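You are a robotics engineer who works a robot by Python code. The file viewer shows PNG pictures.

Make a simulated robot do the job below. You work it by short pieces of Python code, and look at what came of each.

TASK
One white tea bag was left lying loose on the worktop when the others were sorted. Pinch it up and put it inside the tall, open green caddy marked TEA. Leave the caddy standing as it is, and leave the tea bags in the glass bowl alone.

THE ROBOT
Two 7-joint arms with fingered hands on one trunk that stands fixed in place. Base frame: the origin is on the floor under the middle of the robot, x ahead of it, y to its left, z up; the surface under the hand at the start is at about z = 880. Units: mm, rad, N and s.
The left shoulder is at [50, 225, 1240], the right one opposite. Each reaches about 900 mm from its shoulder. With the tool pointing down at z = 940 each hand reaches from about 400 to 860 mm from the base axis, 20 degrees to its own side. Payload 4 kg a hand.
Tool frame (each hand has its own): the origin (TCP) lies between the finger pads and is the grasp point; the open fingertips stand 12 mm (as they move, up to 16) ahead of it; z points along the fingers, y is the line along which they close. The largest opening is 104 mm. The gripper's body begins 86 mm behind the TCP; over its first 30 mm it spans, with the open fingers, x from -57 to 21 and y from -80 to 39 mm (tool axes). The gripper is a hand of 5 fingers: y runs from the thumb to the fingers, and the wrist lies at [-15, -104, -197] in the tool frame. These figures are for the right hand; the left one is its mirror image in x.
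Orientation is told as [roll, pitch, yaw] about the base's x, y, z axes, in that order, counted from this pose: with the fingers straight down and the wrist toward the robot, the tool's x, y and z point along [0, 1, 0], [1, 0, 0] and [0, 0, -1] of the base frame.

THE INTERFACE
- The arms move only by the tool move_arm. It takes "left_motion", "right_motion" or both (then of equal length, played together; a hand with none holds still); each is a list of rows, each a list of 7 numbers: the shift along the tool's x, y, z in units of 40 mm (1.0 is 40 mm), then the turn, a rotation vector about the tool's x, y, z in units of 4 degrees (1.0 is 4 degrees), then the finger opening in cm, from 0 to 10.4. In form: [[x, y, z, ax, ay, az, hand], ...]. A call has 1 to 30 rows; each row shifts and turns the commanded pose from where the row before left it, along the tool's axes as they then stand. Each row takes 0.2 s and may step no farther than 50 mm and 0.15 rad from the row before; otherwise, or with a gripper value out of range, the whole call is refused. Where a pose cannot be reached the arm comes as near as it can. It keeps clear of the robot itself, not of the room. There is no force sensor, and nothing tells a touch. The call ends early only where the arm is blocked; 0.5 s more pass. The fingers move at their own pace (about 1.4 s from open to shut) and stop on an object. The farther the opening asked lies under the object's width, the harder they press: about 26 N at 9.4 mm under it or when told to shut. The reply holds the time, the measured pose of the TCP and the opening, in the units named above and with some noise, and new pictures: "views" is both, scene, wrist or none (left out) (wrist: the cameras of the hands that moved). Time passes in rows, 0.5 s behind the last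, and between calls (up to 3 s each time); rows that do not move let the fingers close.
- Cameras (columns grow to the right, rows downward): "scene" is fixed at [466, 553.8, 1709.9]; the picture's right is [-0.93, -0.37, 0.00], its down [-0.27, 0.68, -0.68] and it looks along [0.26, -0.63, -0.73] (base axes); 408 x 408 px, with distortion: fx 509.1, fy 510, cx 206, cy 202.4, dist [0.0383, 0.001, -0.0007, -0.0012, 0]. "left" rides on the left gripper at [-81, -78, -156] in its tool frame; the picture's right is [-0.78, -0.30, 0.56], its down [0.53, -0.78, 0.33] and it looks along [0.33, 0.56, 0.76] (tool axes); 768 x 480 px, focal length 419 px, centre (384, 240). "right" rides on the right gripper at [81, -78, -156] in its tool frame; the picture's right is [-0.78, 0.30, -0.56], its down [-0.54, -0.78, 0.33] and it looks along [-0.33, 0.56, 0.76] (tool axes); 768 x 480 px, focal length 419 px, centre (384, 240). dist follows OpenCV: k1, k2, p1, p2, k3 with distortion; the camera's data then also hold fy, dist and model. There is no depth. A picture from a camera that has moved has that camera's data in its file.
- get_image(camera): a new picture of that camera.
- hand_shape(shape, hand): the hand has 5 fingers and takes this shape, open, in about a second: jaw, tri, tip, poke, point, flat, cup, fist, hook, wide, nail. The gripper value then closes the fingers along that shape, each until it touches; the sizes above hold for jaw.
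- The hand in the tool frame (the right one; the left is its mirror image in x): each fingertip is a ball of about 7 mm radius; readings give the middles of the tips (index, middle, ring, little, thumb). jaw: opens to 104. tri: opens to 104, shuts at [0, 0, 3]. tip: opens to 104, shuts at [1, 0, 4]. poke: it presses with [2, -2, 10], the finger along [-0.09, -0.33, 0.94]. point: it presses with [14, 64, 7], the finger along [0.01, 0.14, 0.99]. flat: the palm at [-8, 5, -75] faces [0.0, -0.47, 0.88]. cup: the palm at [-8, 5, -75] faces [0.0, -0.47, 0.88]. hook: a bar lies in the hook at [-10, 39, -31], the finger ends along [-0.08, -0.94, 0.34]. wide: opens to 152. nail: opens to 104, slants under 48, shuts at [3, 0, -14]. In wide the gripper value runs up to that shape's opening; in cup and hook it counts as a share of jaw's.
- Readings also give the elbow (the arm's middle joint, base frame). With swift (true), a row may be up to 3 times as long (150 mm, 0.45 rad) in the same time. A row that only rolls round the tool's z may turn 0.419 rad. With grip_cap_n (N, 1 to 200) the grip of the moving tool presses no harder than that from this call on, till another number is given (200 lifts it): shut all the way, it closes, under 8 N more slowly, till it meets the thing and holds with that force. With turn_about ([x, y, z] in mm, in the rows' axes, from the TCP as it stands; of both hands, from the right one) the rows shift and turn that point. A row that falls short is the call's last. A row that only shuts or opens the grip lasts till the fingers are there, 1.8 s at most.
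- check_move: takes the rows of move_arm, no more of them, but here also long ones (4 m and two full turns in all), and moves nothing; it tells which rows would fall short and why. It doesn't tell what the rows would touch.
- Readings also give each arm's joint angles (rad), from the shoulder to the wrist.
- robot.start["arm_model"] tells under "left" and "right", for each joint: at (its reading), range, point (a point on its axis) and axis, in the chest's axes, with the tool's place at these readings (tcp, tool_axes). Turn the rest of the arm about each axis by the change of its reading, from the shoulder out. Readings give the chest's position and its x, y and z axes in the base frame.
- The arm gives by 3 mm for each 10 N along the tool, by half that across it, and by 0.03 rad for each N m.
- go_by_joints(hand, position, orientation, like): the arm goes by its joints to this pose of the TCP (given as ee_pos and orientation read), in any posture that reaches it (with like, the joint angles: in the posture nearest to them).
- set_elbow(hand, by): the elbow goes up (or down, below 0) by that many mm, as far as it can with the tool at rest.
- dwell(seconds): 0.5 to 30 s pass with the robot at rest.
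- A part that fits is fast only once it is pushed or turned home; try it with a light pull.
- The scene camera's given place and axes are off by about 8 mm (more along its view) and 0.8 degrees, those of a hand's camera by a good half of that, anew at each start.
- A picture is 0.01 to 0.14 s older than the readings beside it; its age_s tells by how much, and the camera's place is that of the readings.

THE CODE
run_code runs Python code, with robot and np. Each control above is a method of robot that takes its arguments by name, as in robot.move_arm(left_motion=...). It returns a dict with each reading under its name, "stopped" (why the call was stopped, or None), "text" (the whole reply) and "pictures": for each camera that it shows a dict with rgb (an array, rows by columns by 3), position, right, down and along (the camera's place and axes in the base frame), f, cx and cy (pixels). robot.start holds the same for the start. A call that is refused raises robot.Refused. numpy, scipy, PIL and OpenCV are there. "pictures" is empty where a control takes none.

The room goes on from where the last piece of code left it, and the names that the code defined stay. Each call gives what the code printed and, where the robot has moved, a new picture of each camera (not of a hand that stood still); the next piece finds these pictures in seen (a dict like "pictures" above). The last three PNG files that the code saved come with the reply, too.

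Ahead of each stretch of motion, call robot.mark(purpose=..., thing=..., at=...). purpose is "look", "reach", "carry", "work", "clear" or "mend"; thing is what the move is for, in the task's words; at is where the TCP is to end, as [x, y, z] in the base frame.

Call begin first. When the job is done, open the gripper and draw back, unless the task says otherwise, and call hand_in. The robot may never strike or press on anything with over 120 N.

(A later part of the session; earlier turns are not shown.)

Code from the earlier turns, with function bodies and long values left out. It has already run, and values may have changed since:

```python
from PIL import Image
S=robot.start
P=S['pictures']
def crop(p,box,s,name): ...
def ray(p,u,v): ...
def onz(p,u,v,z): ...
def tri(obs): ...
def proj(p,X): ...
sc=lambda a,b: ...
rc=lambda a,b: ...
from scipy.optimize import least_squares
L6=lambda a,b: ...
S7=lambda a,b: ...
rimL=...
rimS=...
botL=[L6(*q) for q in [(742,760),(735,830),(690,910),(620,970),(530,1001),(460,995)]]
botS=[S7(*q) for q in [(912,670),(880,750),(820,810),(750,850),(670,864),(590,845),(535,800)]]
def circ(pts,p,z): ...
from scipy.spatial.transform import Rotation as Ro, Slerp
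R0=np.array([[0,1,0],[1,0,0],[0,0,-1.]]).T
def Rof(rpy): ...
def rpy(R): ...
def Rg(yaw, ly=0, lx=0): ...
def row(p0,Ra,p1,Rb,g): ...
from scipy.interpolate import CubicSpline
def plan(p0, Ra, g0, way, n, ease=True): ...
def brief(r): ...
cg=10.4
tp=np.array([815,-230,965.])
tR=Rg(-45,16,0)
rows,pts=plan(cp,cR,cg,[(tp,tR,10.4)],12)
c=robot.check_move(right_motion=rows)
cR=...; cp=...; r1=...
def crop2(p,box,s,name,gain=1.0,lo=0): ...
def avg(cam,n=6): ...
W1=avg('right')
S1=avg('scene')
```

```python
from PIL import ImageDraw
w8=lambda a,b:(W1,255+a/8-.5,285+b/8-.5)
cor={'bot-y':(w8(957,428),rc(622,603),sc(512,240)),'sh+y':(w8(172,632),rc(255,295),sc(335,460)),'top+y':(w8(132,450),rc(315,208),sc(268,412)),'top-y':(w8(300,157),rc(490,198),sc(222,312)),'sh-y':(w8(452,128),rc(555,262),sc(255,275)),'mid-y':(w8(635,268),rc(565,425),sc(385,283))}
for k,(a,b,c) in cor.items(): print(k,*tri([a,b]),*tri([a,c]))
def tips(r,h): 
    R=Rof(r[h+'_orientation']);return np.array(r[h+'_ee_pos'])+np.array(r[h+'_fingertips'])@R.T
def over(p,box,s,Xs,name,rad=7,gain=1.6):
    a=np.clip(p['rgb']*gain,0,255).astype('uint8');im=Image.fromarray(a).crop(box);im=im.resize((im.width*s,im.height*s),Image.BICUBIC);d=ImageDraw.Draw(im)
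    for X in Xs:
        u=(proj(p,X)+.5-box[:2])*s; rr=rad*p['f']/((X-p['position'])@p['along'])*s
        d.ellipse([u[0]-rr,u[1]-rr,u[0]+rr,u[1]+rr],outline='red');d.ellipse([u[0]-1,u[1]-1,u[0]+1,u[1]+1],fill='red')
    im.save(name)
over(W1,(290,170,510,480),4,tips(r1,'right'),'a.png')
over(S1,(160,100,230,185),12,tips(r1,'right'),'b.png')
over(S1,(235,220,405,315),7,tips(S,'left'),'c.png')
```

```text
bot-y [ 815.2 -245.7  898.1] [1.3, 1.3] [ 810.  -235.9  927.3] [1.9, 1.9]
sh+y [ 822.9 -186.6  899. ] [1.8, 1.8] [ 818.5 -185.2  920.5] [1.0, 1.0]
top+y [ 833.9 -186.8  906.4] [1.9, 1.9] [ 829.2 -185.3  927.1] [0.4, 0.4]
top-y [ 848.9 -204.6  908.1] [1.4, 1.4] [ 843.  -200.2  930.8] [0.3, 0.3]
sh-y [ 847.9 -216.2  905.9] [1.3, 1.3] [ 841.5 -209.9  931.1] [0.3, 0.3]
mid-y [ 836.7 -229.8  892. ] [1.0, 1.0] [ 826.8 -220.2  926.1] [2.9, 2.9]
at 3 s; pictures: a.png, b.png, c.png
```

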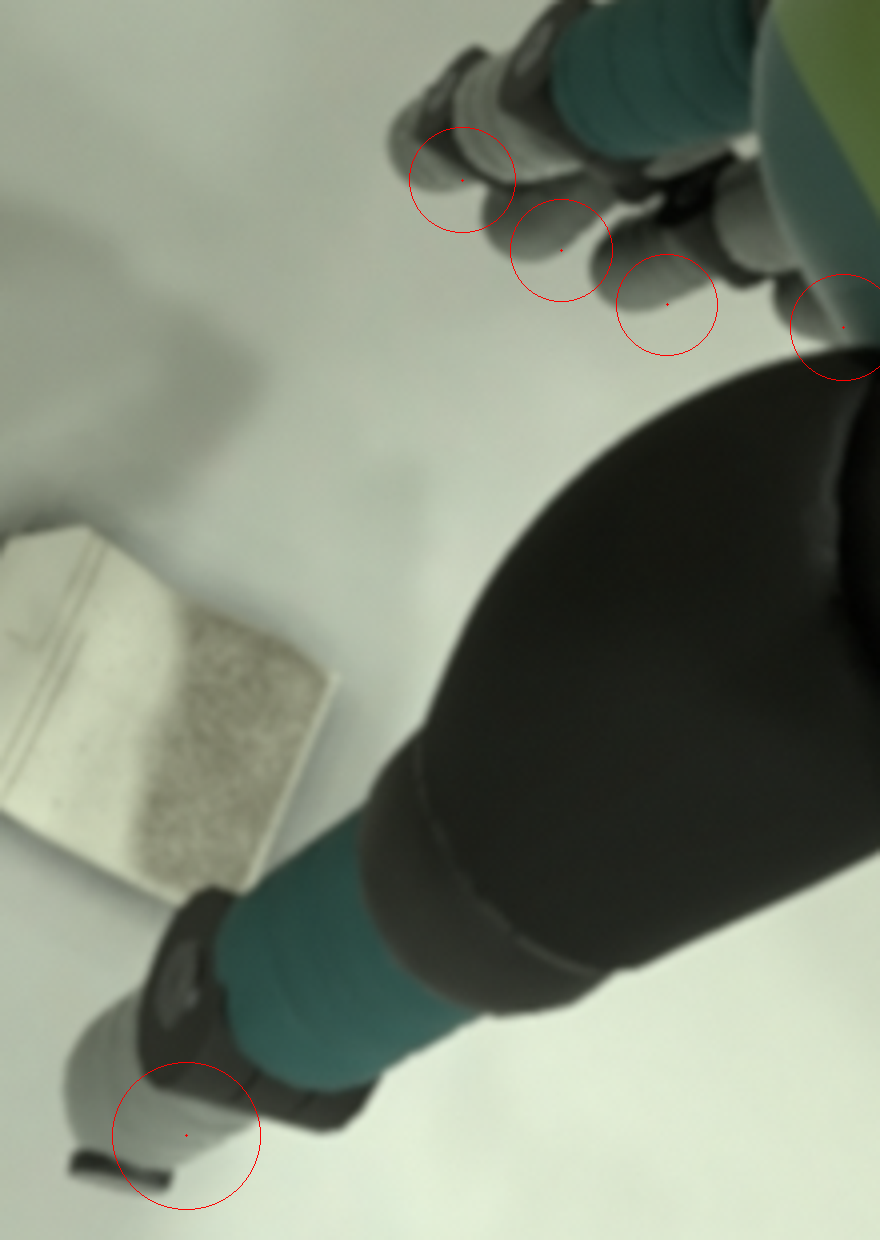

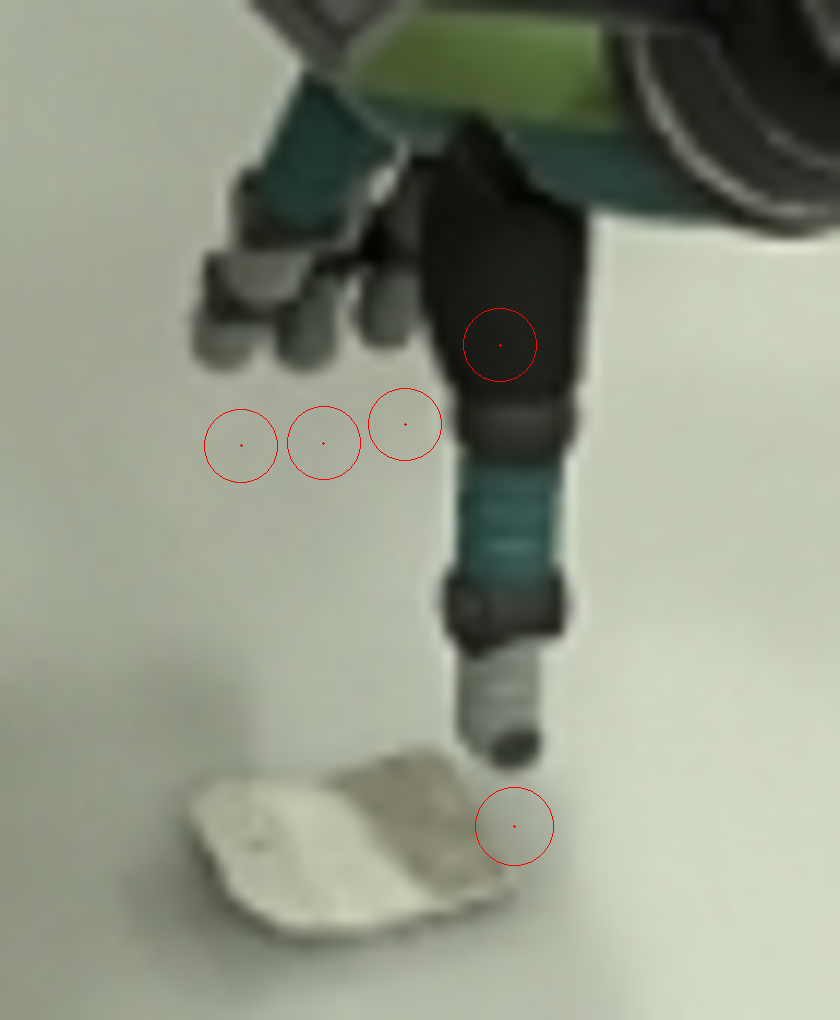

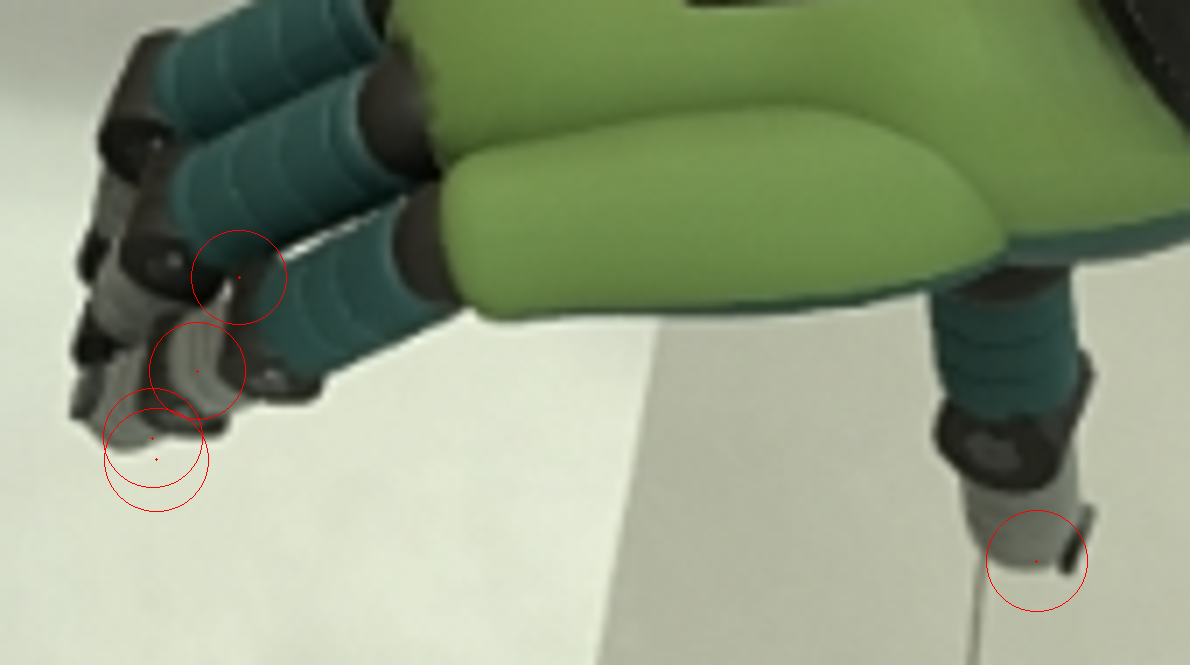

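```python
crop2(P['left'],(290,170,510,480),4,'a.png',1.8)
crop2(P['right'],(20,0,140,70),8,'b.png',1.8)
crop2(P['right'],(270,190,340,260),14,'c.png',3.0,70)
for X in tips(S,'left'): print(((proj(P['left'],X)+.5-[290,170])*4))
for X in tips(S,'right'): print(((proj(P['scene'],X)+.5-[230,0])*6))
```

```text
[299.4 180.4]
[207.3 250.4]
[ 92.8 294.1]
[-81.4 336.2]
[ 572.6 1133.3]
[345.7 292.8]
[361.9 261.2]
[379.7 219.1]
[411.8 128. ]
[796.2 366.2]
at 3 s; pictures: a.png, b.png, c.png
```

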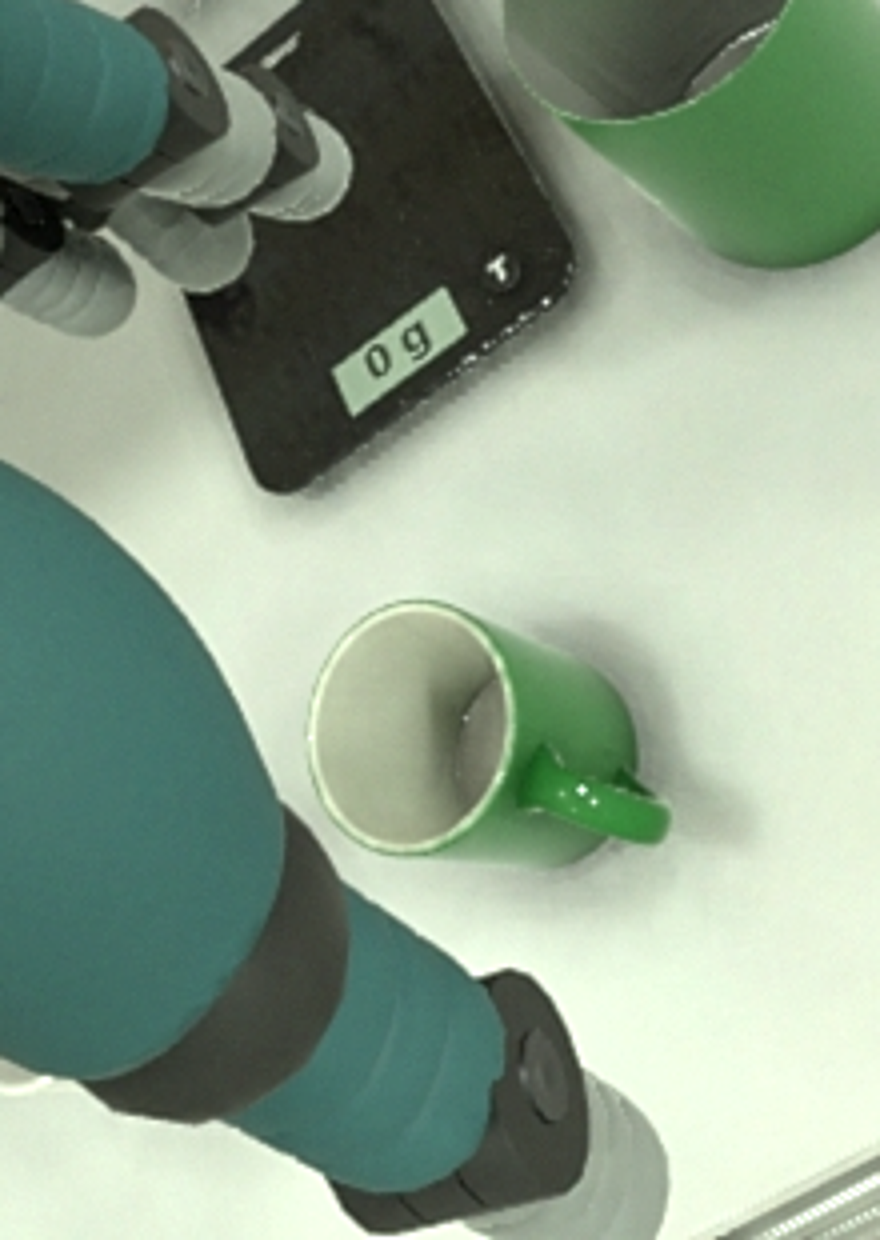

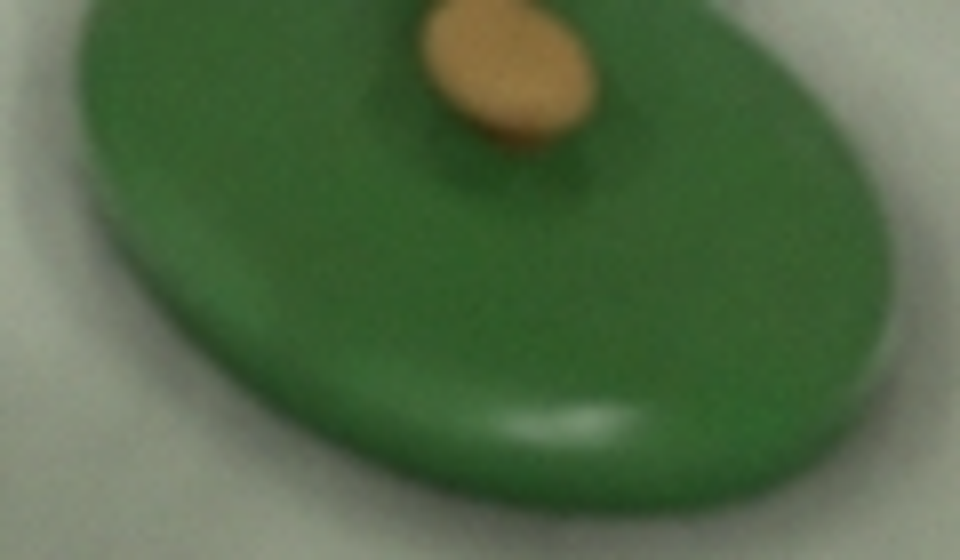

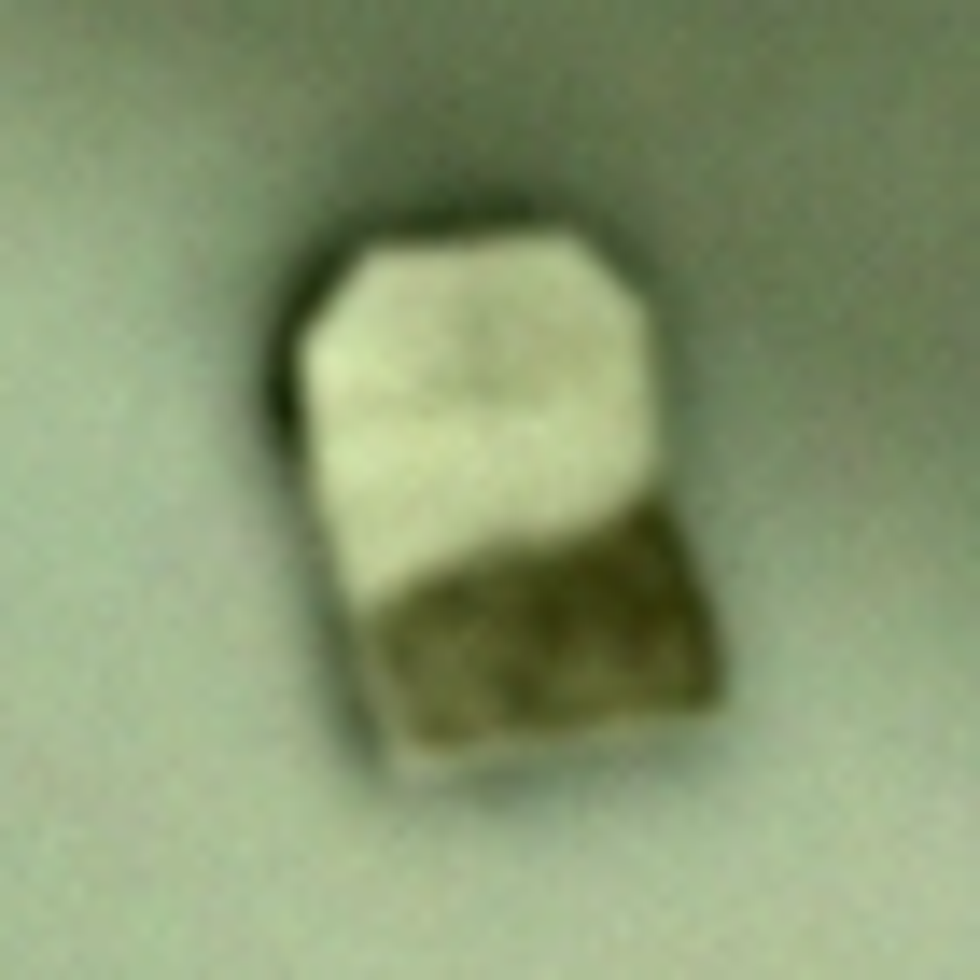

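```python
def fix(p,e):
    B=np.array([p['right'],p['down'],p['along']],float).T
    U,_,Vt=np.linalg.svd(B);B=U@Vt
    B2=B@Ro.from_rotvec(np.radians(e[3:])).as_matrix()
    q=dict(p);q['position']=np.array(p['position'])+B@e[:3];q['right'],q['down'],q['along']=B2.T;return q
px=lambda ox,oy,s,a,b:np.array([ox+a/s-.5,oy+b/s-.5])
cams={'S':(S1,0),'R0':(P['right'],1),'R1':(W1,1),'L':(P['left'],2)}
tR1,tR0,tL=tips(r1,'right'),tips(S,'right'),tips(S,'left')
known=[('R1',tR1[0],px(290,170,4,437,143),1.5),('R1',tR1[1],px(290,170,4,528,215),1.5),('R1',tR1[2],px(290,170,4,635,266),1.5),('R1',tR1[4],px(290,170,4,142,1090),3),
('L',tL[0],px(290,170,4,303,171),1.5),('L',tL[1],px(290,170,4,206,246),1.5),('L',tL[2],px(290,170,4,91,293),1.5),('L',tL[4],px(290,170,4,590,1190),4),
('S',tR1[0],px(160,100,12,224,338),.7),('S',tR1[1],px(160,100,12,305,338),.7),('S',tR1[2],px(160,100,12,385,318),.7),('S',tR1[4],px(160,100,12,500,730),.7),
('S',tL[4],px(235,220,7,1025,520),1.2),('S',tR0[0],px(230,0,6,340,225),1),('S',tR0[4],px(230,0,6,797,297),1)]
r14=lambda a,b:px(270,190,14,a,b); w=lambda a,b:px(255,285,8,a,b); s14=lambda a,b:px(160,145,14,a,b)
free={'bot-y':[('R1',w(957,428)),('R0',r14(732,712)),('S',s14(512,236))],
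'bot+y':[('R1',w(745,945)),('R0',r14(398,780)),('S',s14(602,410))],
'sh+y':[('R1',w(172,632)),('R0',r14(300,345)),('S',s14(335,460))],
'top+y':[('R1',w(132,450)),('R0',r14(372,243)),('S',s14(268,412))],
'top-y':[('R1',w(300,157)),('R0',r14(572,230)),('S',s14(222,312))],
'sh-y':[('R1',w(452,128)),('R0',r14(648,308)),('S',s14(255,275))],
'mid-y':[('R1',w(635,268)),('R0',r14(662,485)),('S',s14(385,283))],
'mid+y':[('R1',w(545,830)),('R0',r14(355,625)),('S',s14(505,425))],
'knob':[('R0',px(20,0,8,510,58)),('L',px(400,70,6,415,232)),('S',px(30,255,7,261,214))],
'lidA':[('R0',px(300,290,4,287,150)),('S',px(230,0,6,116,822))],
'lidC':[('R0',px(300,290,4,622,670)),('S',px(230,0,6,527,582))]}
names=list(free)
X0=[tri([(cams[c][0],*u) for c,u in free[k]])[0] for k in names]
edge=[('R0',(0,421)),('R0',(210,475.5)),('L',(767,326)),('L',(500,465)),('S',(379,2)),('S',(346,185)),('S',(318,333))]
def res(q,zp=None):
    E=q[:18].reshape(3,6);C={k:fix(p,E[i]) for k,(p,i) in cams.items()}
    X=q[18:18+3*len(names)].reshape(-1,3); cx,cy,rr,zr,zt,rb=q[18+3*len(names):]
    o=[E[0]/[8,8,12,.8,.8,.8],E[1]/[4,4,6,.45,.45,.45],E[2]/[4,4,6,.45,.45,.45]]
    for c,Y,u,s in known:o.append((proj(C[c],Y)-u)/s)
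    for k,Y in zip(names,X):
        for c,u in free[k]:o.append((proj(C[c],Y)-u)/(1.0 if 'mid' in k or 'lid' in k or k=='bot+y' else .6))
    for c,pts,z,r_,s in(('L',rimL,zr,rr,2),('S',rimS,zr,rr,2),('L',botL,zt+3,rb,2),('S',botS,zt+3,rb,2)):
        o.append([(np.linalg.norm(onz(C[c],u,v,z)[:2]-[cx,cy])-r_)/s for u,v in pts])
    o.append([(rr-rb)/2])
    if zp:o.append([(zt-880)/zp])
    return np.concatenate(o)
for zp in (None,3):
    f=least_squares(res,np.r_[np.zeros(18),np.ravel(X0),742,216,52,1025,880,52],args=(zp,))
    q=f.x;sd=np.sqrt(np.diag(np.linalg.inv(f.jac.T@f.jac)))
    print('cost',f.cost,len(f.fun));print(q[:18].reshape(3,6).round(2).tolist())
    for i,k in enumerate(names):print(k,q[18+3*i:21+3*i],sd[18+3*i:21+3*i])
    print('caddy',q[-6:],sd[-6:])
E=q[:18].reshape(3,6)
```

```text
cost 13.416997084470827 156
[[5.97, -1.36, 9.99, -0.97, -0.18, 0.23], [5.8, 2.27, -0.83, -0.67, -0.51, -0.11], [-1.37, 0.71, 7.93, 0.1, 0.16, -0.02]]
bot-y [ 810.6 -252.4  887.6] [0.7 1.3 2.5]
bot+y [ 782.4 -222.3  884.8] [0.8 1.3 3.1]
sh+y [ 817.9 -191.   890.4] [0.8 1.  2.4]
top+y [ 829.7 -191.6  896.7] [0.9 1.  2.5]
top-y [ 846.  -210.   896.3] [1.  1.1 2.7]
sh-y [ 845.2 -222.2  893.5] [1.  1.2 2.8]
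mid-y [ 831.4 -233.9  885.9] [1.2 1.6 3.8]
mid+y [ 795.5 -211.3  886.2] [0.9 1.2 3.2]
knob [889.6 166.8 921.8] [2.3 1.2 2.7]
lidA [ 728.1 -385.4  884.4] [2.8 4.1 6.2]
lidC [ 608.5 -596.8  890.2] [2.8 9.9 9.9]
caddy [ 738.9  220.    52.1 1018.7  885.6   51.8] [2.1 1.1 0.5 2.5 4.9 1.4]
cost 13.88368658867675 157
[[5.32, -1.57, 9.09, -0.99, -0.15, 0.23], [5.86, 2.14, -0.44, -0.7, -0.51, -0.11], [-1.54, 0.53, 7.66, 0.06, 0.21, -0.06]]
bot-y [ 810.7 -252.6  887. ] [0.7 1.2 2.5]
bot+y [ 782.5 -222.5  884.3] [0.8 1.3 3.1]
sh+y [ 818.1 -191.2  889.8] [0.8 1.  2.4]
top+y [ 829.9 -191.8  896.1] [0.9 1.  2.4]
top-y [ 846.2 -210.2  895.8] [1.  1.1 2.7]
sh-y [ 845.4 -222.5  892.9] [1.  1.1 2.7]
mid-y [ 831.6 -234.2  885.4] [1.2 1.5 3.8]
mid+y [ 795.6 -211.6  885.6] [0.9 1.2 3.2]
knob [890.1 166.8 920.9] [2.2 1.2 2.5]
lidA [ 728.1 -385.6  884.1] [2.8 4.1 6.2]
lidC [ 608.3 -596.6  890.3] [2.7 9.9 9.9]
caddy [ 739.7  219.8   52.2 1017.3  881.5   51.2] [1.9 1.1 0.4 2.1 2.6 1.2]
at 3 s; pictures: none, as the robot has not moved
```

```python
robot.mark(purpose='reach',thing='loose white tea bag',at=[819,-218,892])
r2=robot.hand_shape(shape='tip',hand='right');brief(r2)
print(tips(r2,'right'))
for ly in (8,10,12,14,16):
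    r=robot.check_move(right_motion=[row(cp,cR,[819,-218,891],Rg(-47.5,ly,0),6)])
    print(ly,r['text'])
```

```text
{'stopped': None, 'time': 3.8, 'right_ee_pos': [814.1, -229.1, 964.9], 'right_orientation': [0.281, 0.0, -0.779], 'right_finger_gap': 98.1, 'right_shape': 'tip', 'right_fingertips': [[0.1, 57.6, 1.3], [-9.4, -4.3, -41.8], [-24.4, -6.2, -51.4], [-37.3, -7.9, -55.5], [0.2, -59.3, 2.5]], 'right_joint angles': [1.435, 0.33, -1.58, 0.747, -2.218, 1.025, -1.637], 'right_elbow': [383.3, -316.2, 1194.4]}
[[ 855.4 -269.2  963.7]
 [ 796.6 -240.8 1002.5]
 [ 783.2 -251.6 1007.5]
 [ 772.5 -260.  1007.9]
 [ 772.5 -186.8  962.6]]
8 right hand would fall short: row 1 (row 1: the arm is stretched; short by 8.0 mm and 0.017 rad; no clear posture reaches the last pose from here; it does with the tool turned by [0.349, -0.384, 0.0] rad about the base axes)
right fingertips at the last pose, as now bent (base frame): [[857.0, -260.0, 889.0], [804.0, -225.0, 931.0], [790.0, -234.0, 939.0], [780.0, -242.0, 940.0], [778.0, -174.0, 889.0]]
10 every row is in reach
right fingertips at the last pose, as now bent (base frame): [[857.0, -260.0, 889.0], [803.0, -226.0, 931.0], [788.0, -235.0, 938.0], [779.0, -243.0, 939.0], [778.0, -174.0, 889.0]]
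12 every row is in reach
right fingertips at the last pose, as now bent (base frame): [[857.0, -260.0, 889.0], [802.0, -226.0, 930.0], [787.0, -236.0, 937.0], [777.0, -244.0, 937.0], [778.0, -174.0, 889.0]]
14 every row is in reach
right fingertips at the last pose, as now bent (base frame): [[857.0, -260.0, 889.0], [801.0, -227.0, 929.0], [786.0, -237.0, 935.0], [776.0, -245.0, 935.0], [778.0, -174.0, 889.0]]
16 every row is in reach
right fingertips at the last pose, as now bent (base frame): [[858.0, -260.0, 889.0], [800.0, -228.0, 929.0], [785.0, -238.0, 934.0], [775.0, -246.0, 934.0], [778.0, -174.0, 889.0]]
at 4 s; pictures: scene, right
```

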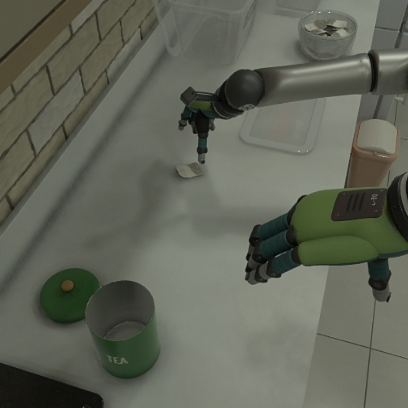

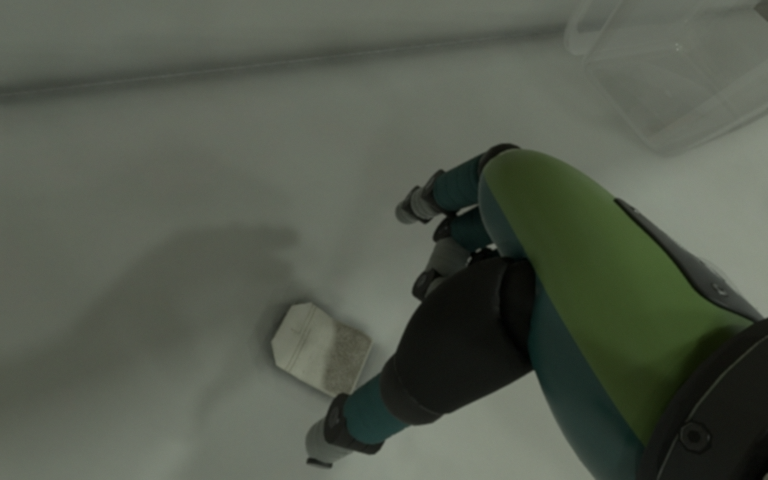

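```python
tp=np.array([819,-217.2,904.]); tR=Rg(-47.5,14,0)
rows,pts=plan(cp,cR,10.4,[(tp,tR,6.0)],5)
for i,g in enumerate([8.8,7.4,6.2,6.0,6.0]): rows[i][6]=g
robot.mark(purpose='reach',thing='loose white tea bag',at=[819,-217,892])
r3=robot.move_arm(right_motion=rows,views='both');brief(r3);cp,cR,cg=tp,tR,6.0
print(tips(r3,'right'))
W2=avg('right');S2=avg('scene')
W2f=fix(W2,E[1]);S2f=fix(S2,E[0])
BX=q[18:18+24].reshape(-1,3)
over(W2f,(290,210,470,420),5,list(tips(r3,'right')[[0,4]]),'a.png')
over(W2f,(290,210,470,420),5,list(BX),'b.png',rad=.5)
over(S2f,(160,130,220,195),14,list(tips(r3,'right')[[0,4]]),'c.png')
```

```text
{'stopped': None, 'time': 5.3, 'right_ee_pos': [817.3, -216.7, 905.2], 'right_orientation': [0.247, -0.001, -0.826], 'right_finger_gap': 41.0, 'right_shape': 'tip', 'right_fingertips': [[1.4, 21.0, 2.9], [-9.7, -3.9, -48.4], [-25.0, -7.6, -56.9], [-36.7, -8.6, -64.7], [1.5, -23.5, 1.7]], 'right_joint angles': [1.354, 0.183, -1.604, 0.508, -2.232, 0.955, -1.635], 'right_elbow': [387.7, -267.6, 1165.5]}
[[ 833.1 -230.7  902.8]
 [ 799.  -228.2  949.8]
 [ 784.1 -236.9  954.3]
 [ 773.6 -245.2  959. ]
 [ 802.7 -198.2  903.9]]
at 5 s; pictures: scene, right, a.png, b.png, c.png
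```

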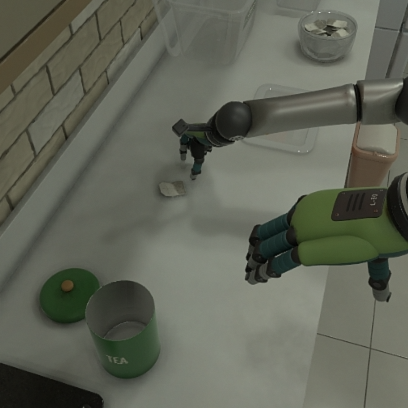

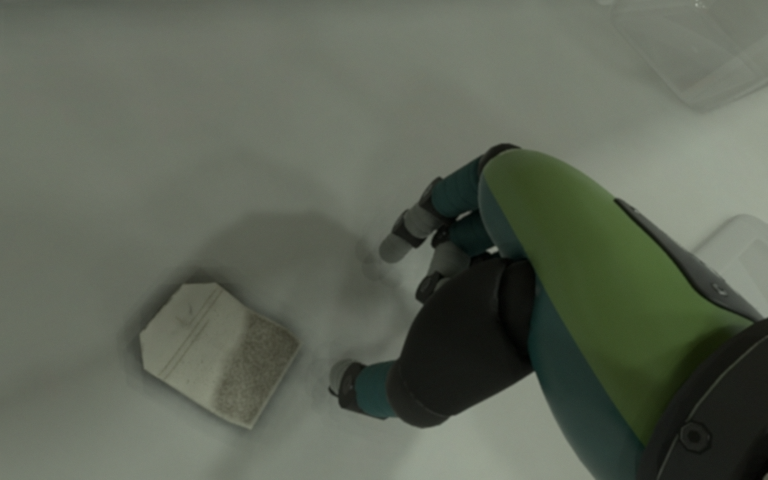

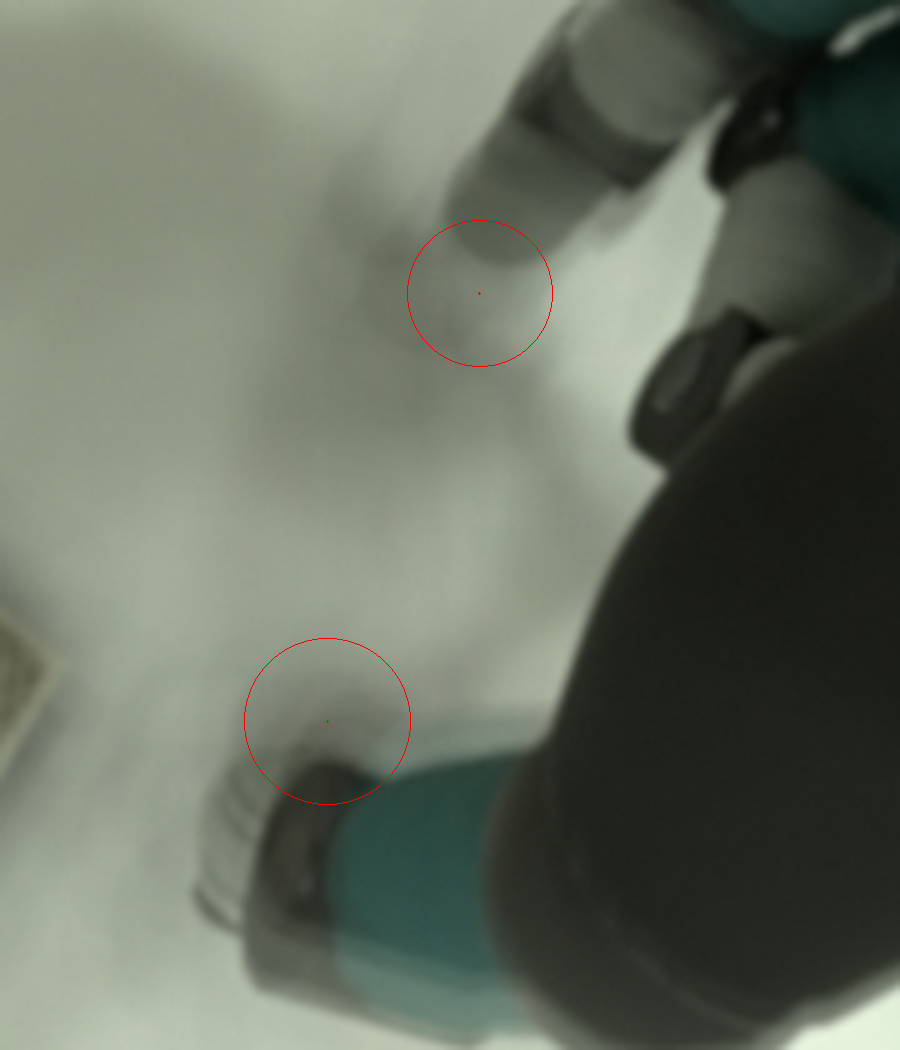

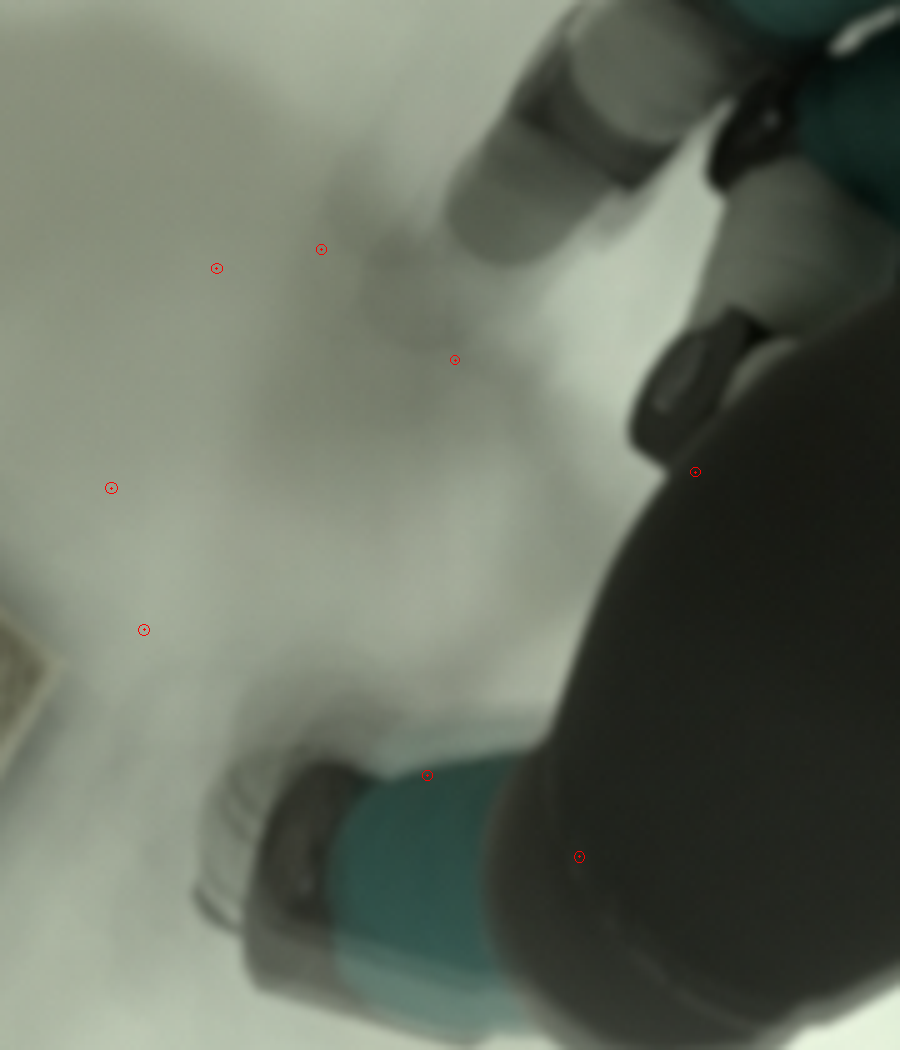

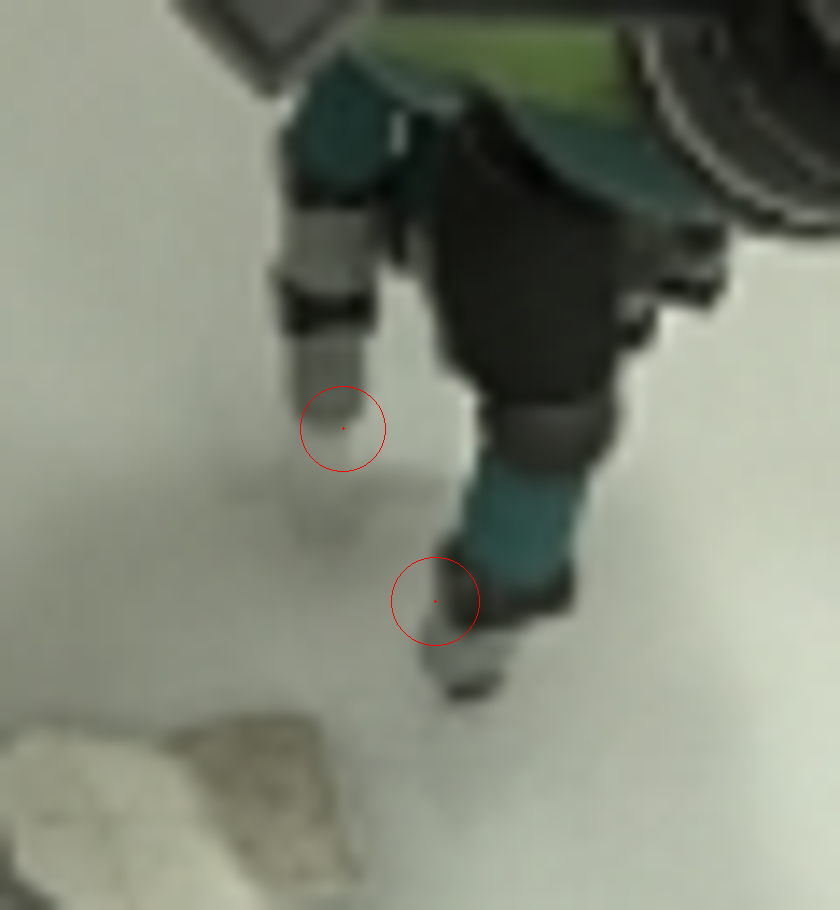

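```python
print(r3['text'])
for i in range(3):
    g=robot.get_image(camera='right');brief(g)
print(g['text'])
W2=avg('right');S2=avg('scene')
W2f=fix(W2,E[1]);S2f=fix(S2,E[0])
crop2(W2,(125,265,315,445),6,'a.png',2.6,50)
crop2(S2,(145,160,205,210),14,'b.png',1.8,20)
if 'right_fingertips' in g: over(W2f,(290,210,470,420),5,list(tips(g,'right')[[0,4]]),'c.png')
```

```text
time: 5.3
left_ee_pos: [467.0, 240.4, 1287.1]
left_orientation: [-0.001, -0.001, 0.0]
left_finger_gap: 103.5
left_shape: jaw
left_fingertips: [[-6.6, 57.6, 3.0], [10.7, 58.4, 4.4], [27.4, 60.2, -0.3], [42.9, 56.0, -18.6], [-0.3, -58.7, 1.5]]
left_joint angles: [-0.244, 2.276, 0.73, 2.018, 1.854, -1.148, 0.909]
left_elbow: [122.9, 484.7, 1467.2]
right_ee_pos: [817.3, -216.7, 905.2]
right_orientation: [0.247, -0.001, -0.826]
right_finger_gap: 41.0
right_shape: tip
right_fingertips: [[1.4, 21.0, 2.9], [-9.7, -3.9, -48.4], [-25.0, -7.6, -56.9], [-36.7, -8.6, -64.7], [1.5, -23.5, 1.7]]
right_joint angles: [1.354, 0.183, -1.604, 0.508, -2.232, 0.955, -1.635]
right_elbow: [387.7, -267.6, 1165.5]
right joints allow a turn about the tool's z of: [0.175, -0.873]
chest position: [0.7, -1.0, 1240.8]
chest axes: [[1.0, 0.0, 0.0], [0.0, 1.0, 0.0], [0.0, 0.0, 1.0]]
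{'stopped': None}
{'stopped': None}
{'stopped': None}
taken
at 5 s; pictures: a.png, b.png
```

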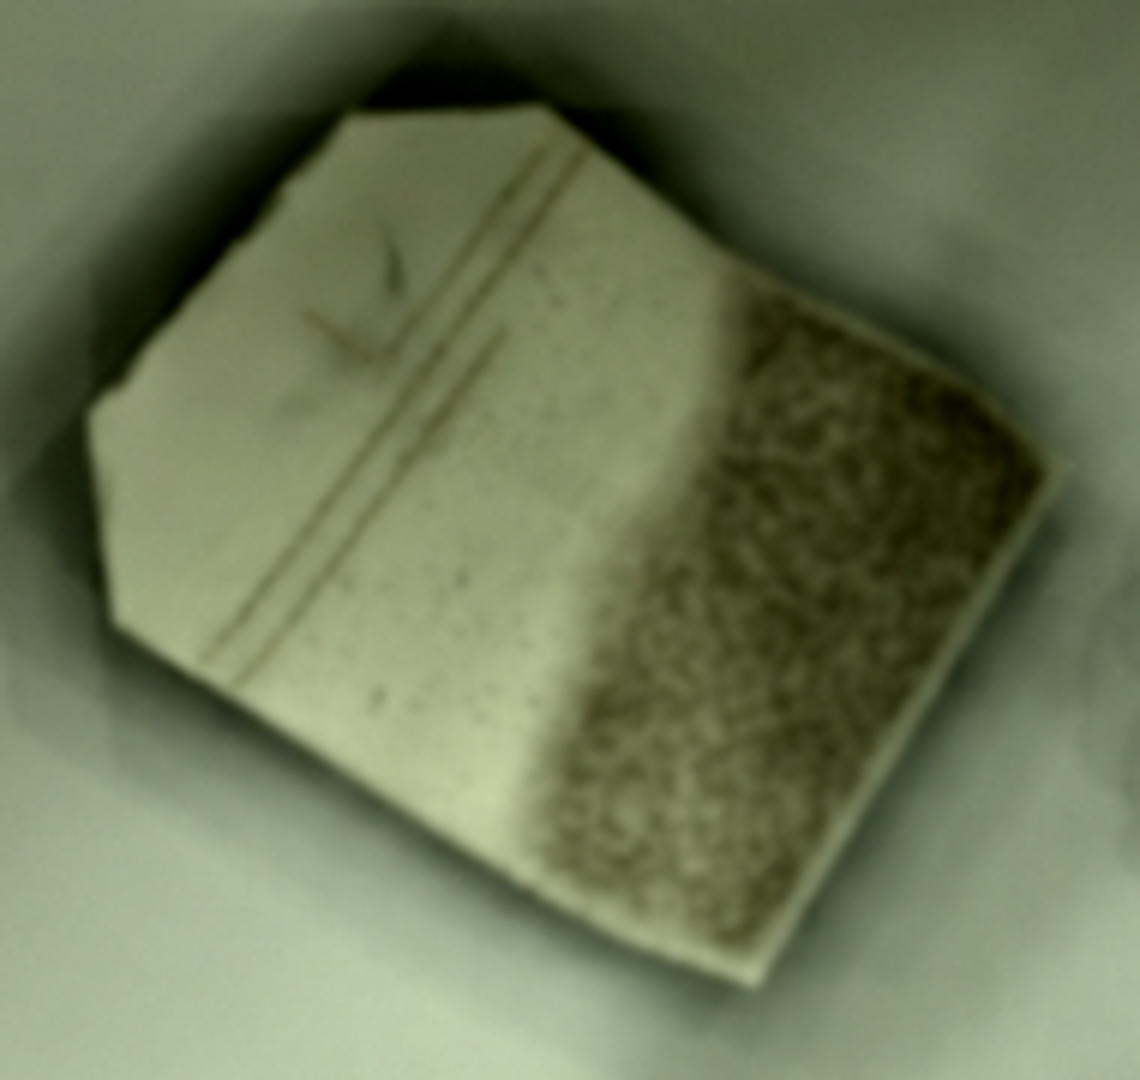

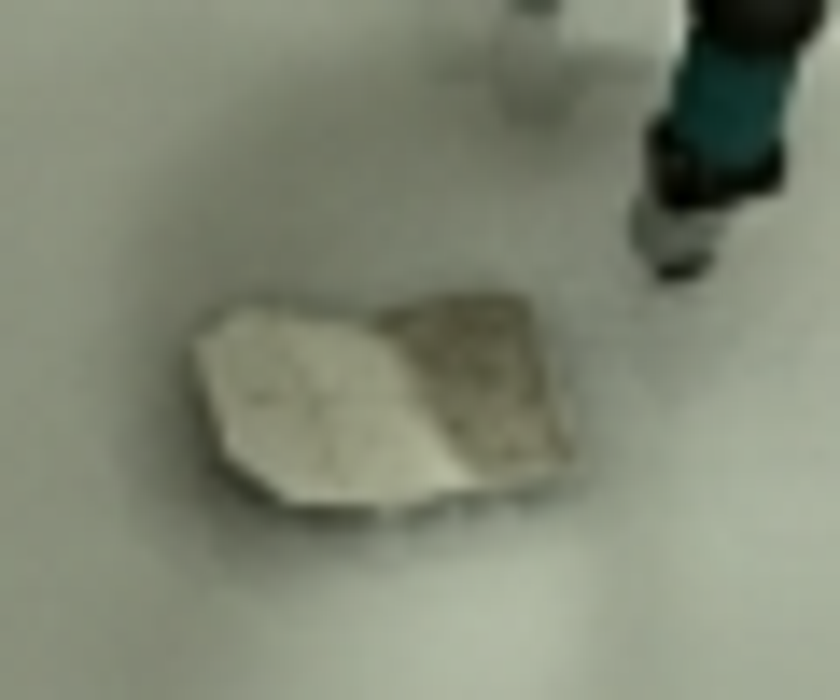

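```python
a=r3['pictures']['right'];b=robot.get_image(camera='right')['pictures']['right']
print(a['age_s'],a['position'],b['position'],b['age_s'])
im=np.concatenate([a['rgb'][170:460,110:520],b['rgb'][170:460,110:520]],0)
Image.fromarray(np.clip(im*1.7,0,255).astype('uint8')).resize((820,1160),Image.BICUBIC).save('a.png')
a=r3['pictures']['scene'];b=robot.get_image(camera='scene')['pictures']['scene']
im=np.concatenate([a['rgb'][125:210,145:225],b['rgb'][125:210,145:225]],1)
Image.fromarray(np.clip(im*1.5,0,255).astype('uint8')).resize((1280,680),Image.BICUBIC).save('b.png')
w6=lambda a,b:px(125,265,6,a,b); s2=lambda a,b:px(145,160,14,a,b)
new={'bot-y':(w6(1072,465),s2(527,293)),'bot+y':(w6(757,990),s2(578,468)),'sh+y':(w6(113,622),s2(288,503)),'top+y':(w6(87,413),s2(225,457)),'top-y':(w6(348,114),s2(192,343)),'sh-y':(w6(545,103),s2(242,300)),'mid-y':(w6(730,255),s2(378,318)),'mid+y':(w6(520,882),s2(478,488))}
for i,(k,(a,b)) in enumerate(new.items()):
    print(k,*tri([(W2f,*a),(S2f,*b)]),onz(W2f,*a,BX[i,2]))
```

```text
0.045 [ 795.1 -130.7 1074.5] [ 795.2 -130.5 1074.2] 0.034
bot-y [ 818.7 -185.1  884.9] [0.1, 0.1] [ 818.5 -184.5  887. ]
bot+y [ 795.1 -151.8  885.9] [0.1, 0.1] [ 795.  -152.   884.3]
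sh+y [ 832.6 -124.   890.9] [0.3, 0.3] [ 833.1 -123.9  889.8]
top+y [ 844.6 -126.3  894.5] [0.7, 0.7] [ 844.9 -126.3  896.1]
top-y [ 859.1 -146.1  895.4] [0.2, 0.2] [ 859.1 -146.1  895.8]
sh-y [ 855.9 -158.3  894.7] [0.0, 0.0] [ 856.5 -158.5  892.9]
mid-y [ 839.7 -167.7  888.7] [2.7, 2.7] [ 843.3 -167.7  885.4]
mid+y [ 807.6 -140.9  887.3] [0.1, 0.1] [ 807.9 -140.9  885.6]
at 5 s; pictures: a.png, b.png
```

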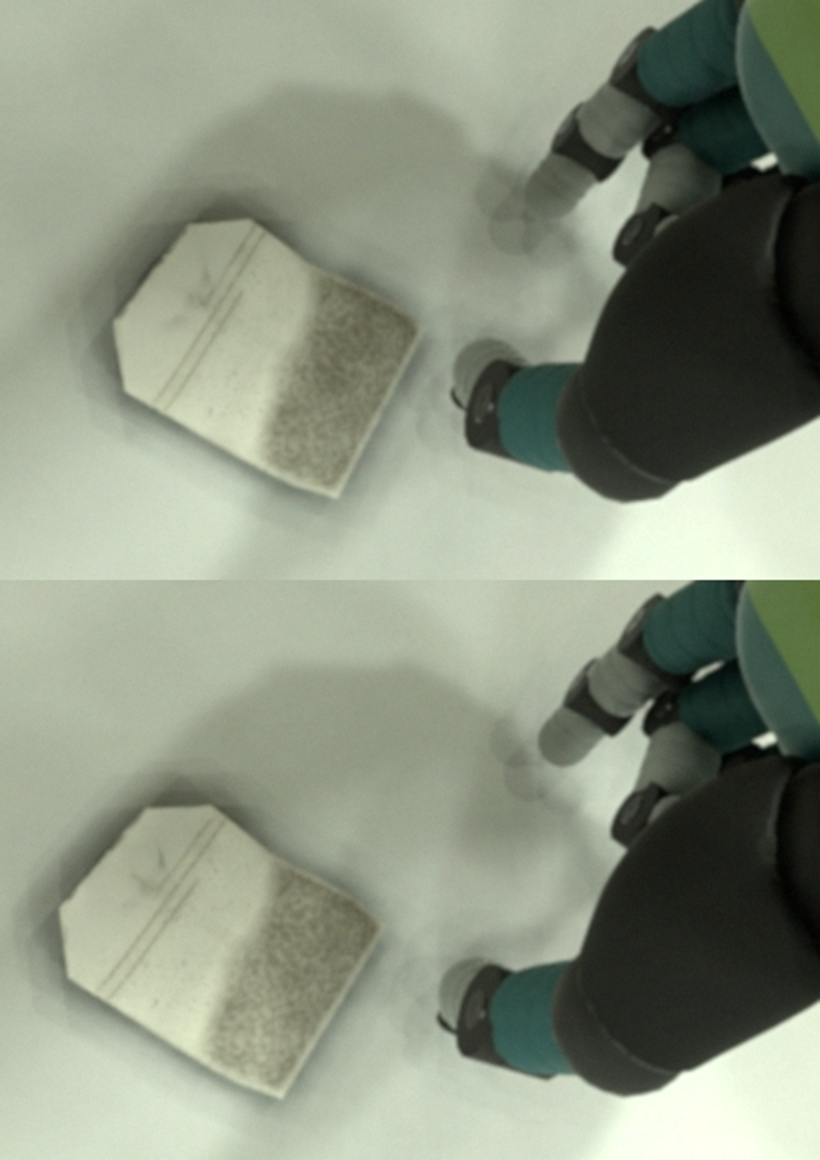

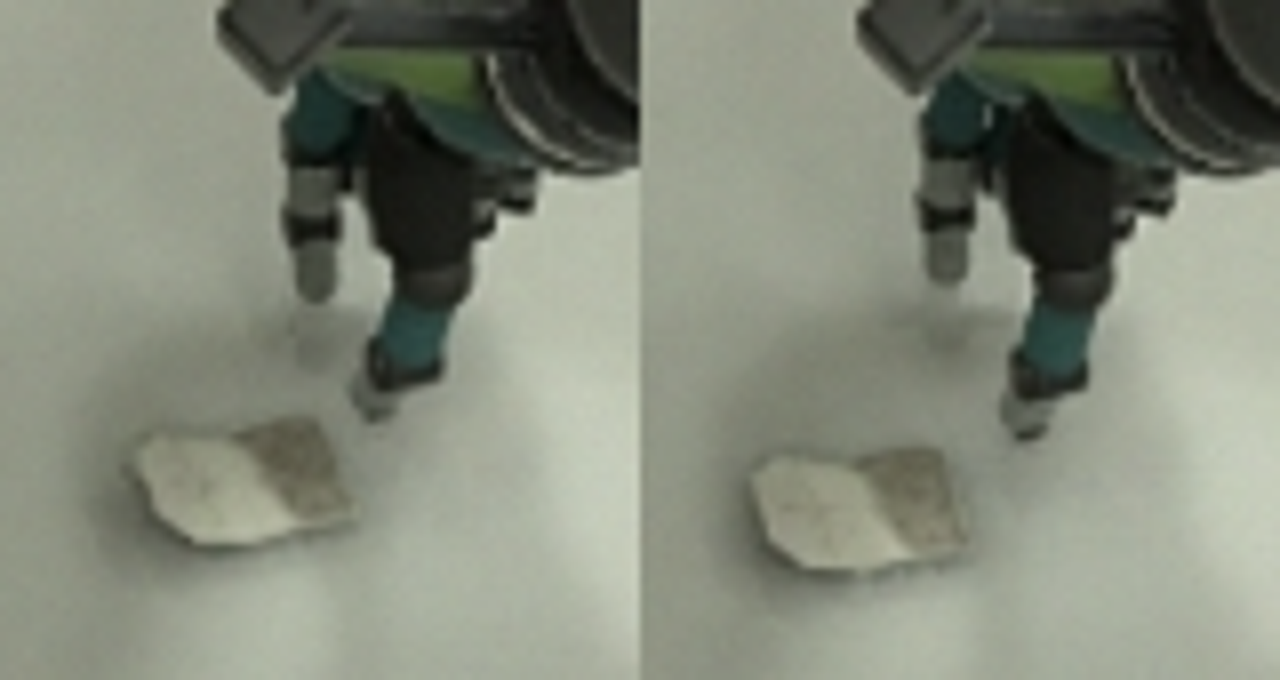

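```python
r4=robot.dwell(seconds=0.5);brief(r4);print(tips(r4,'right'))
for yaw,ly,lx in [(-55,20,0),(-55,24,0),(-55,28,0),(-50,18,0),(-50,21,0),(-50,24,0),(-50,18,3),(-47,18,2)]:
    r=robot.check_move(right_motion=[row(cp,cR,[831,-151,890],Rg(yaw,ly,lx),6)])
    print(yaw,ly,lx,r['text'])
W3=avg('right',3);S3=avg('scene',3)
over(fix(W3,E[1]),(290,210,470,420),5,list(tips(r4,'right')),'a.png')
over(fix(S3,E[0]),(160,130,220,195),14,list(tips(r4,'right')),'b.png')
```

```text
{'stopped': None, 'time': 6.0, 'right_ee_pos': [817.3, -216.3, 904.9], 'right_orientation': [0.247, -0.001, -0.826], 'right_finger_gap': 61.4, 'right_shape': 'tip', 'right_fingertips': [[-0.2, 37.1, 3.9], [-9.4, -3.5, -47.3], [-24.7, -7.3, -55.0], [-35.7, -8.2, -62.3], [-0.4, -38.6, 3.5]], 'right_joint angles': [1.354, 0.182, -1.604, 0.508, -2.232, 0.953, -1.635], 'right_elbow': [387.7, -267.6, 1165.5]}
[[ 843.  -243.1  901.1]
 [ 799.7 -227.7  948.5]
 [ 784.8 -236.2  952.2]
 [ 775.1 -244.   956.6]
 [ 791.5 -187.6  901.4]]
-55 20 0 every row is in reach
right fingertips at the last pose, as now bent (base frame): [[852.0, -180.0, 886.0], [807.0, -162.0, 931.0], [791.0, -169.0, 933.0], [780.0, -176.0, 936.0], [809.0, -119.0, 887.0]]
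-55 24 0 every row is in reach
right fingertips at the last pose, as now bent (base frame): [[852.0, -180.0, 886.0], [805.0, -163.0, 929.0], [789.0, -171.0, 930.0], [778.0, -178.0, 932.0], [809.0, -119.0, 887.0]]
-55 28 0 every row is in reach
right fingertips at the last pose, as now bent (base frame): [[853.0, -180.0, 886.0], [803.0, -165.0, 927.0], [787.0, -173.0, 927.0], [775.0, -179.0, 928.0], [809.0, -119.0, 887.0]]
-50 18 0 every row is in reach
right fingertips at the last pose, as now bent (base frame): [[855.0, -178.0, 886.0], [810.0, -162.0, 932.0], [794.0, -172.0, 934.0], [784.0, -179.0, 938.0], [806.0, -121.0, 887.0]]
-50 21 0 every row is in reach
right fingertips at the last pose, as now bent (base frame): [[855.0, -178.0, 886.0], [808.0, -164.0, 931.0], [792.0, -173.0, 932.0], [782.0, -181.0, 935.0], [806.0, -121.0, 887.0]]
-50 24 0 every row is in reach
right fingertips at the last pose, as now bent (base frame): [[855.0, -178.0, 886.0], [806.0, -165.0, 929.0], [791.0, -174.0, 930.0], [780.0, -182.0, 932.0], [806.0, -121.0, 887.0]]
-50 18 3 every row is in reach
right fingertips at the last pose, as now bent (base frame): [[854.0, -179.0, 888.0], [808.0, -161.0, 932.0], [792.0, -169.0, 934.0], [782.0, -176.0, 937.0], [807.0, -121.0, 885.0]]
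-47 18 2 every row is in reach
right fingertips at the last pose, as now bent (base frame): [[856.0, -177.0, 887.0], [809.0, -162.0, 932.0], [794.0, -172.0, 934.0], [784.0, -180.0, 937.0], [805.0, -122.0, 886.0]]
at 6 s; pictures: scene, right, a.png, b.png
```

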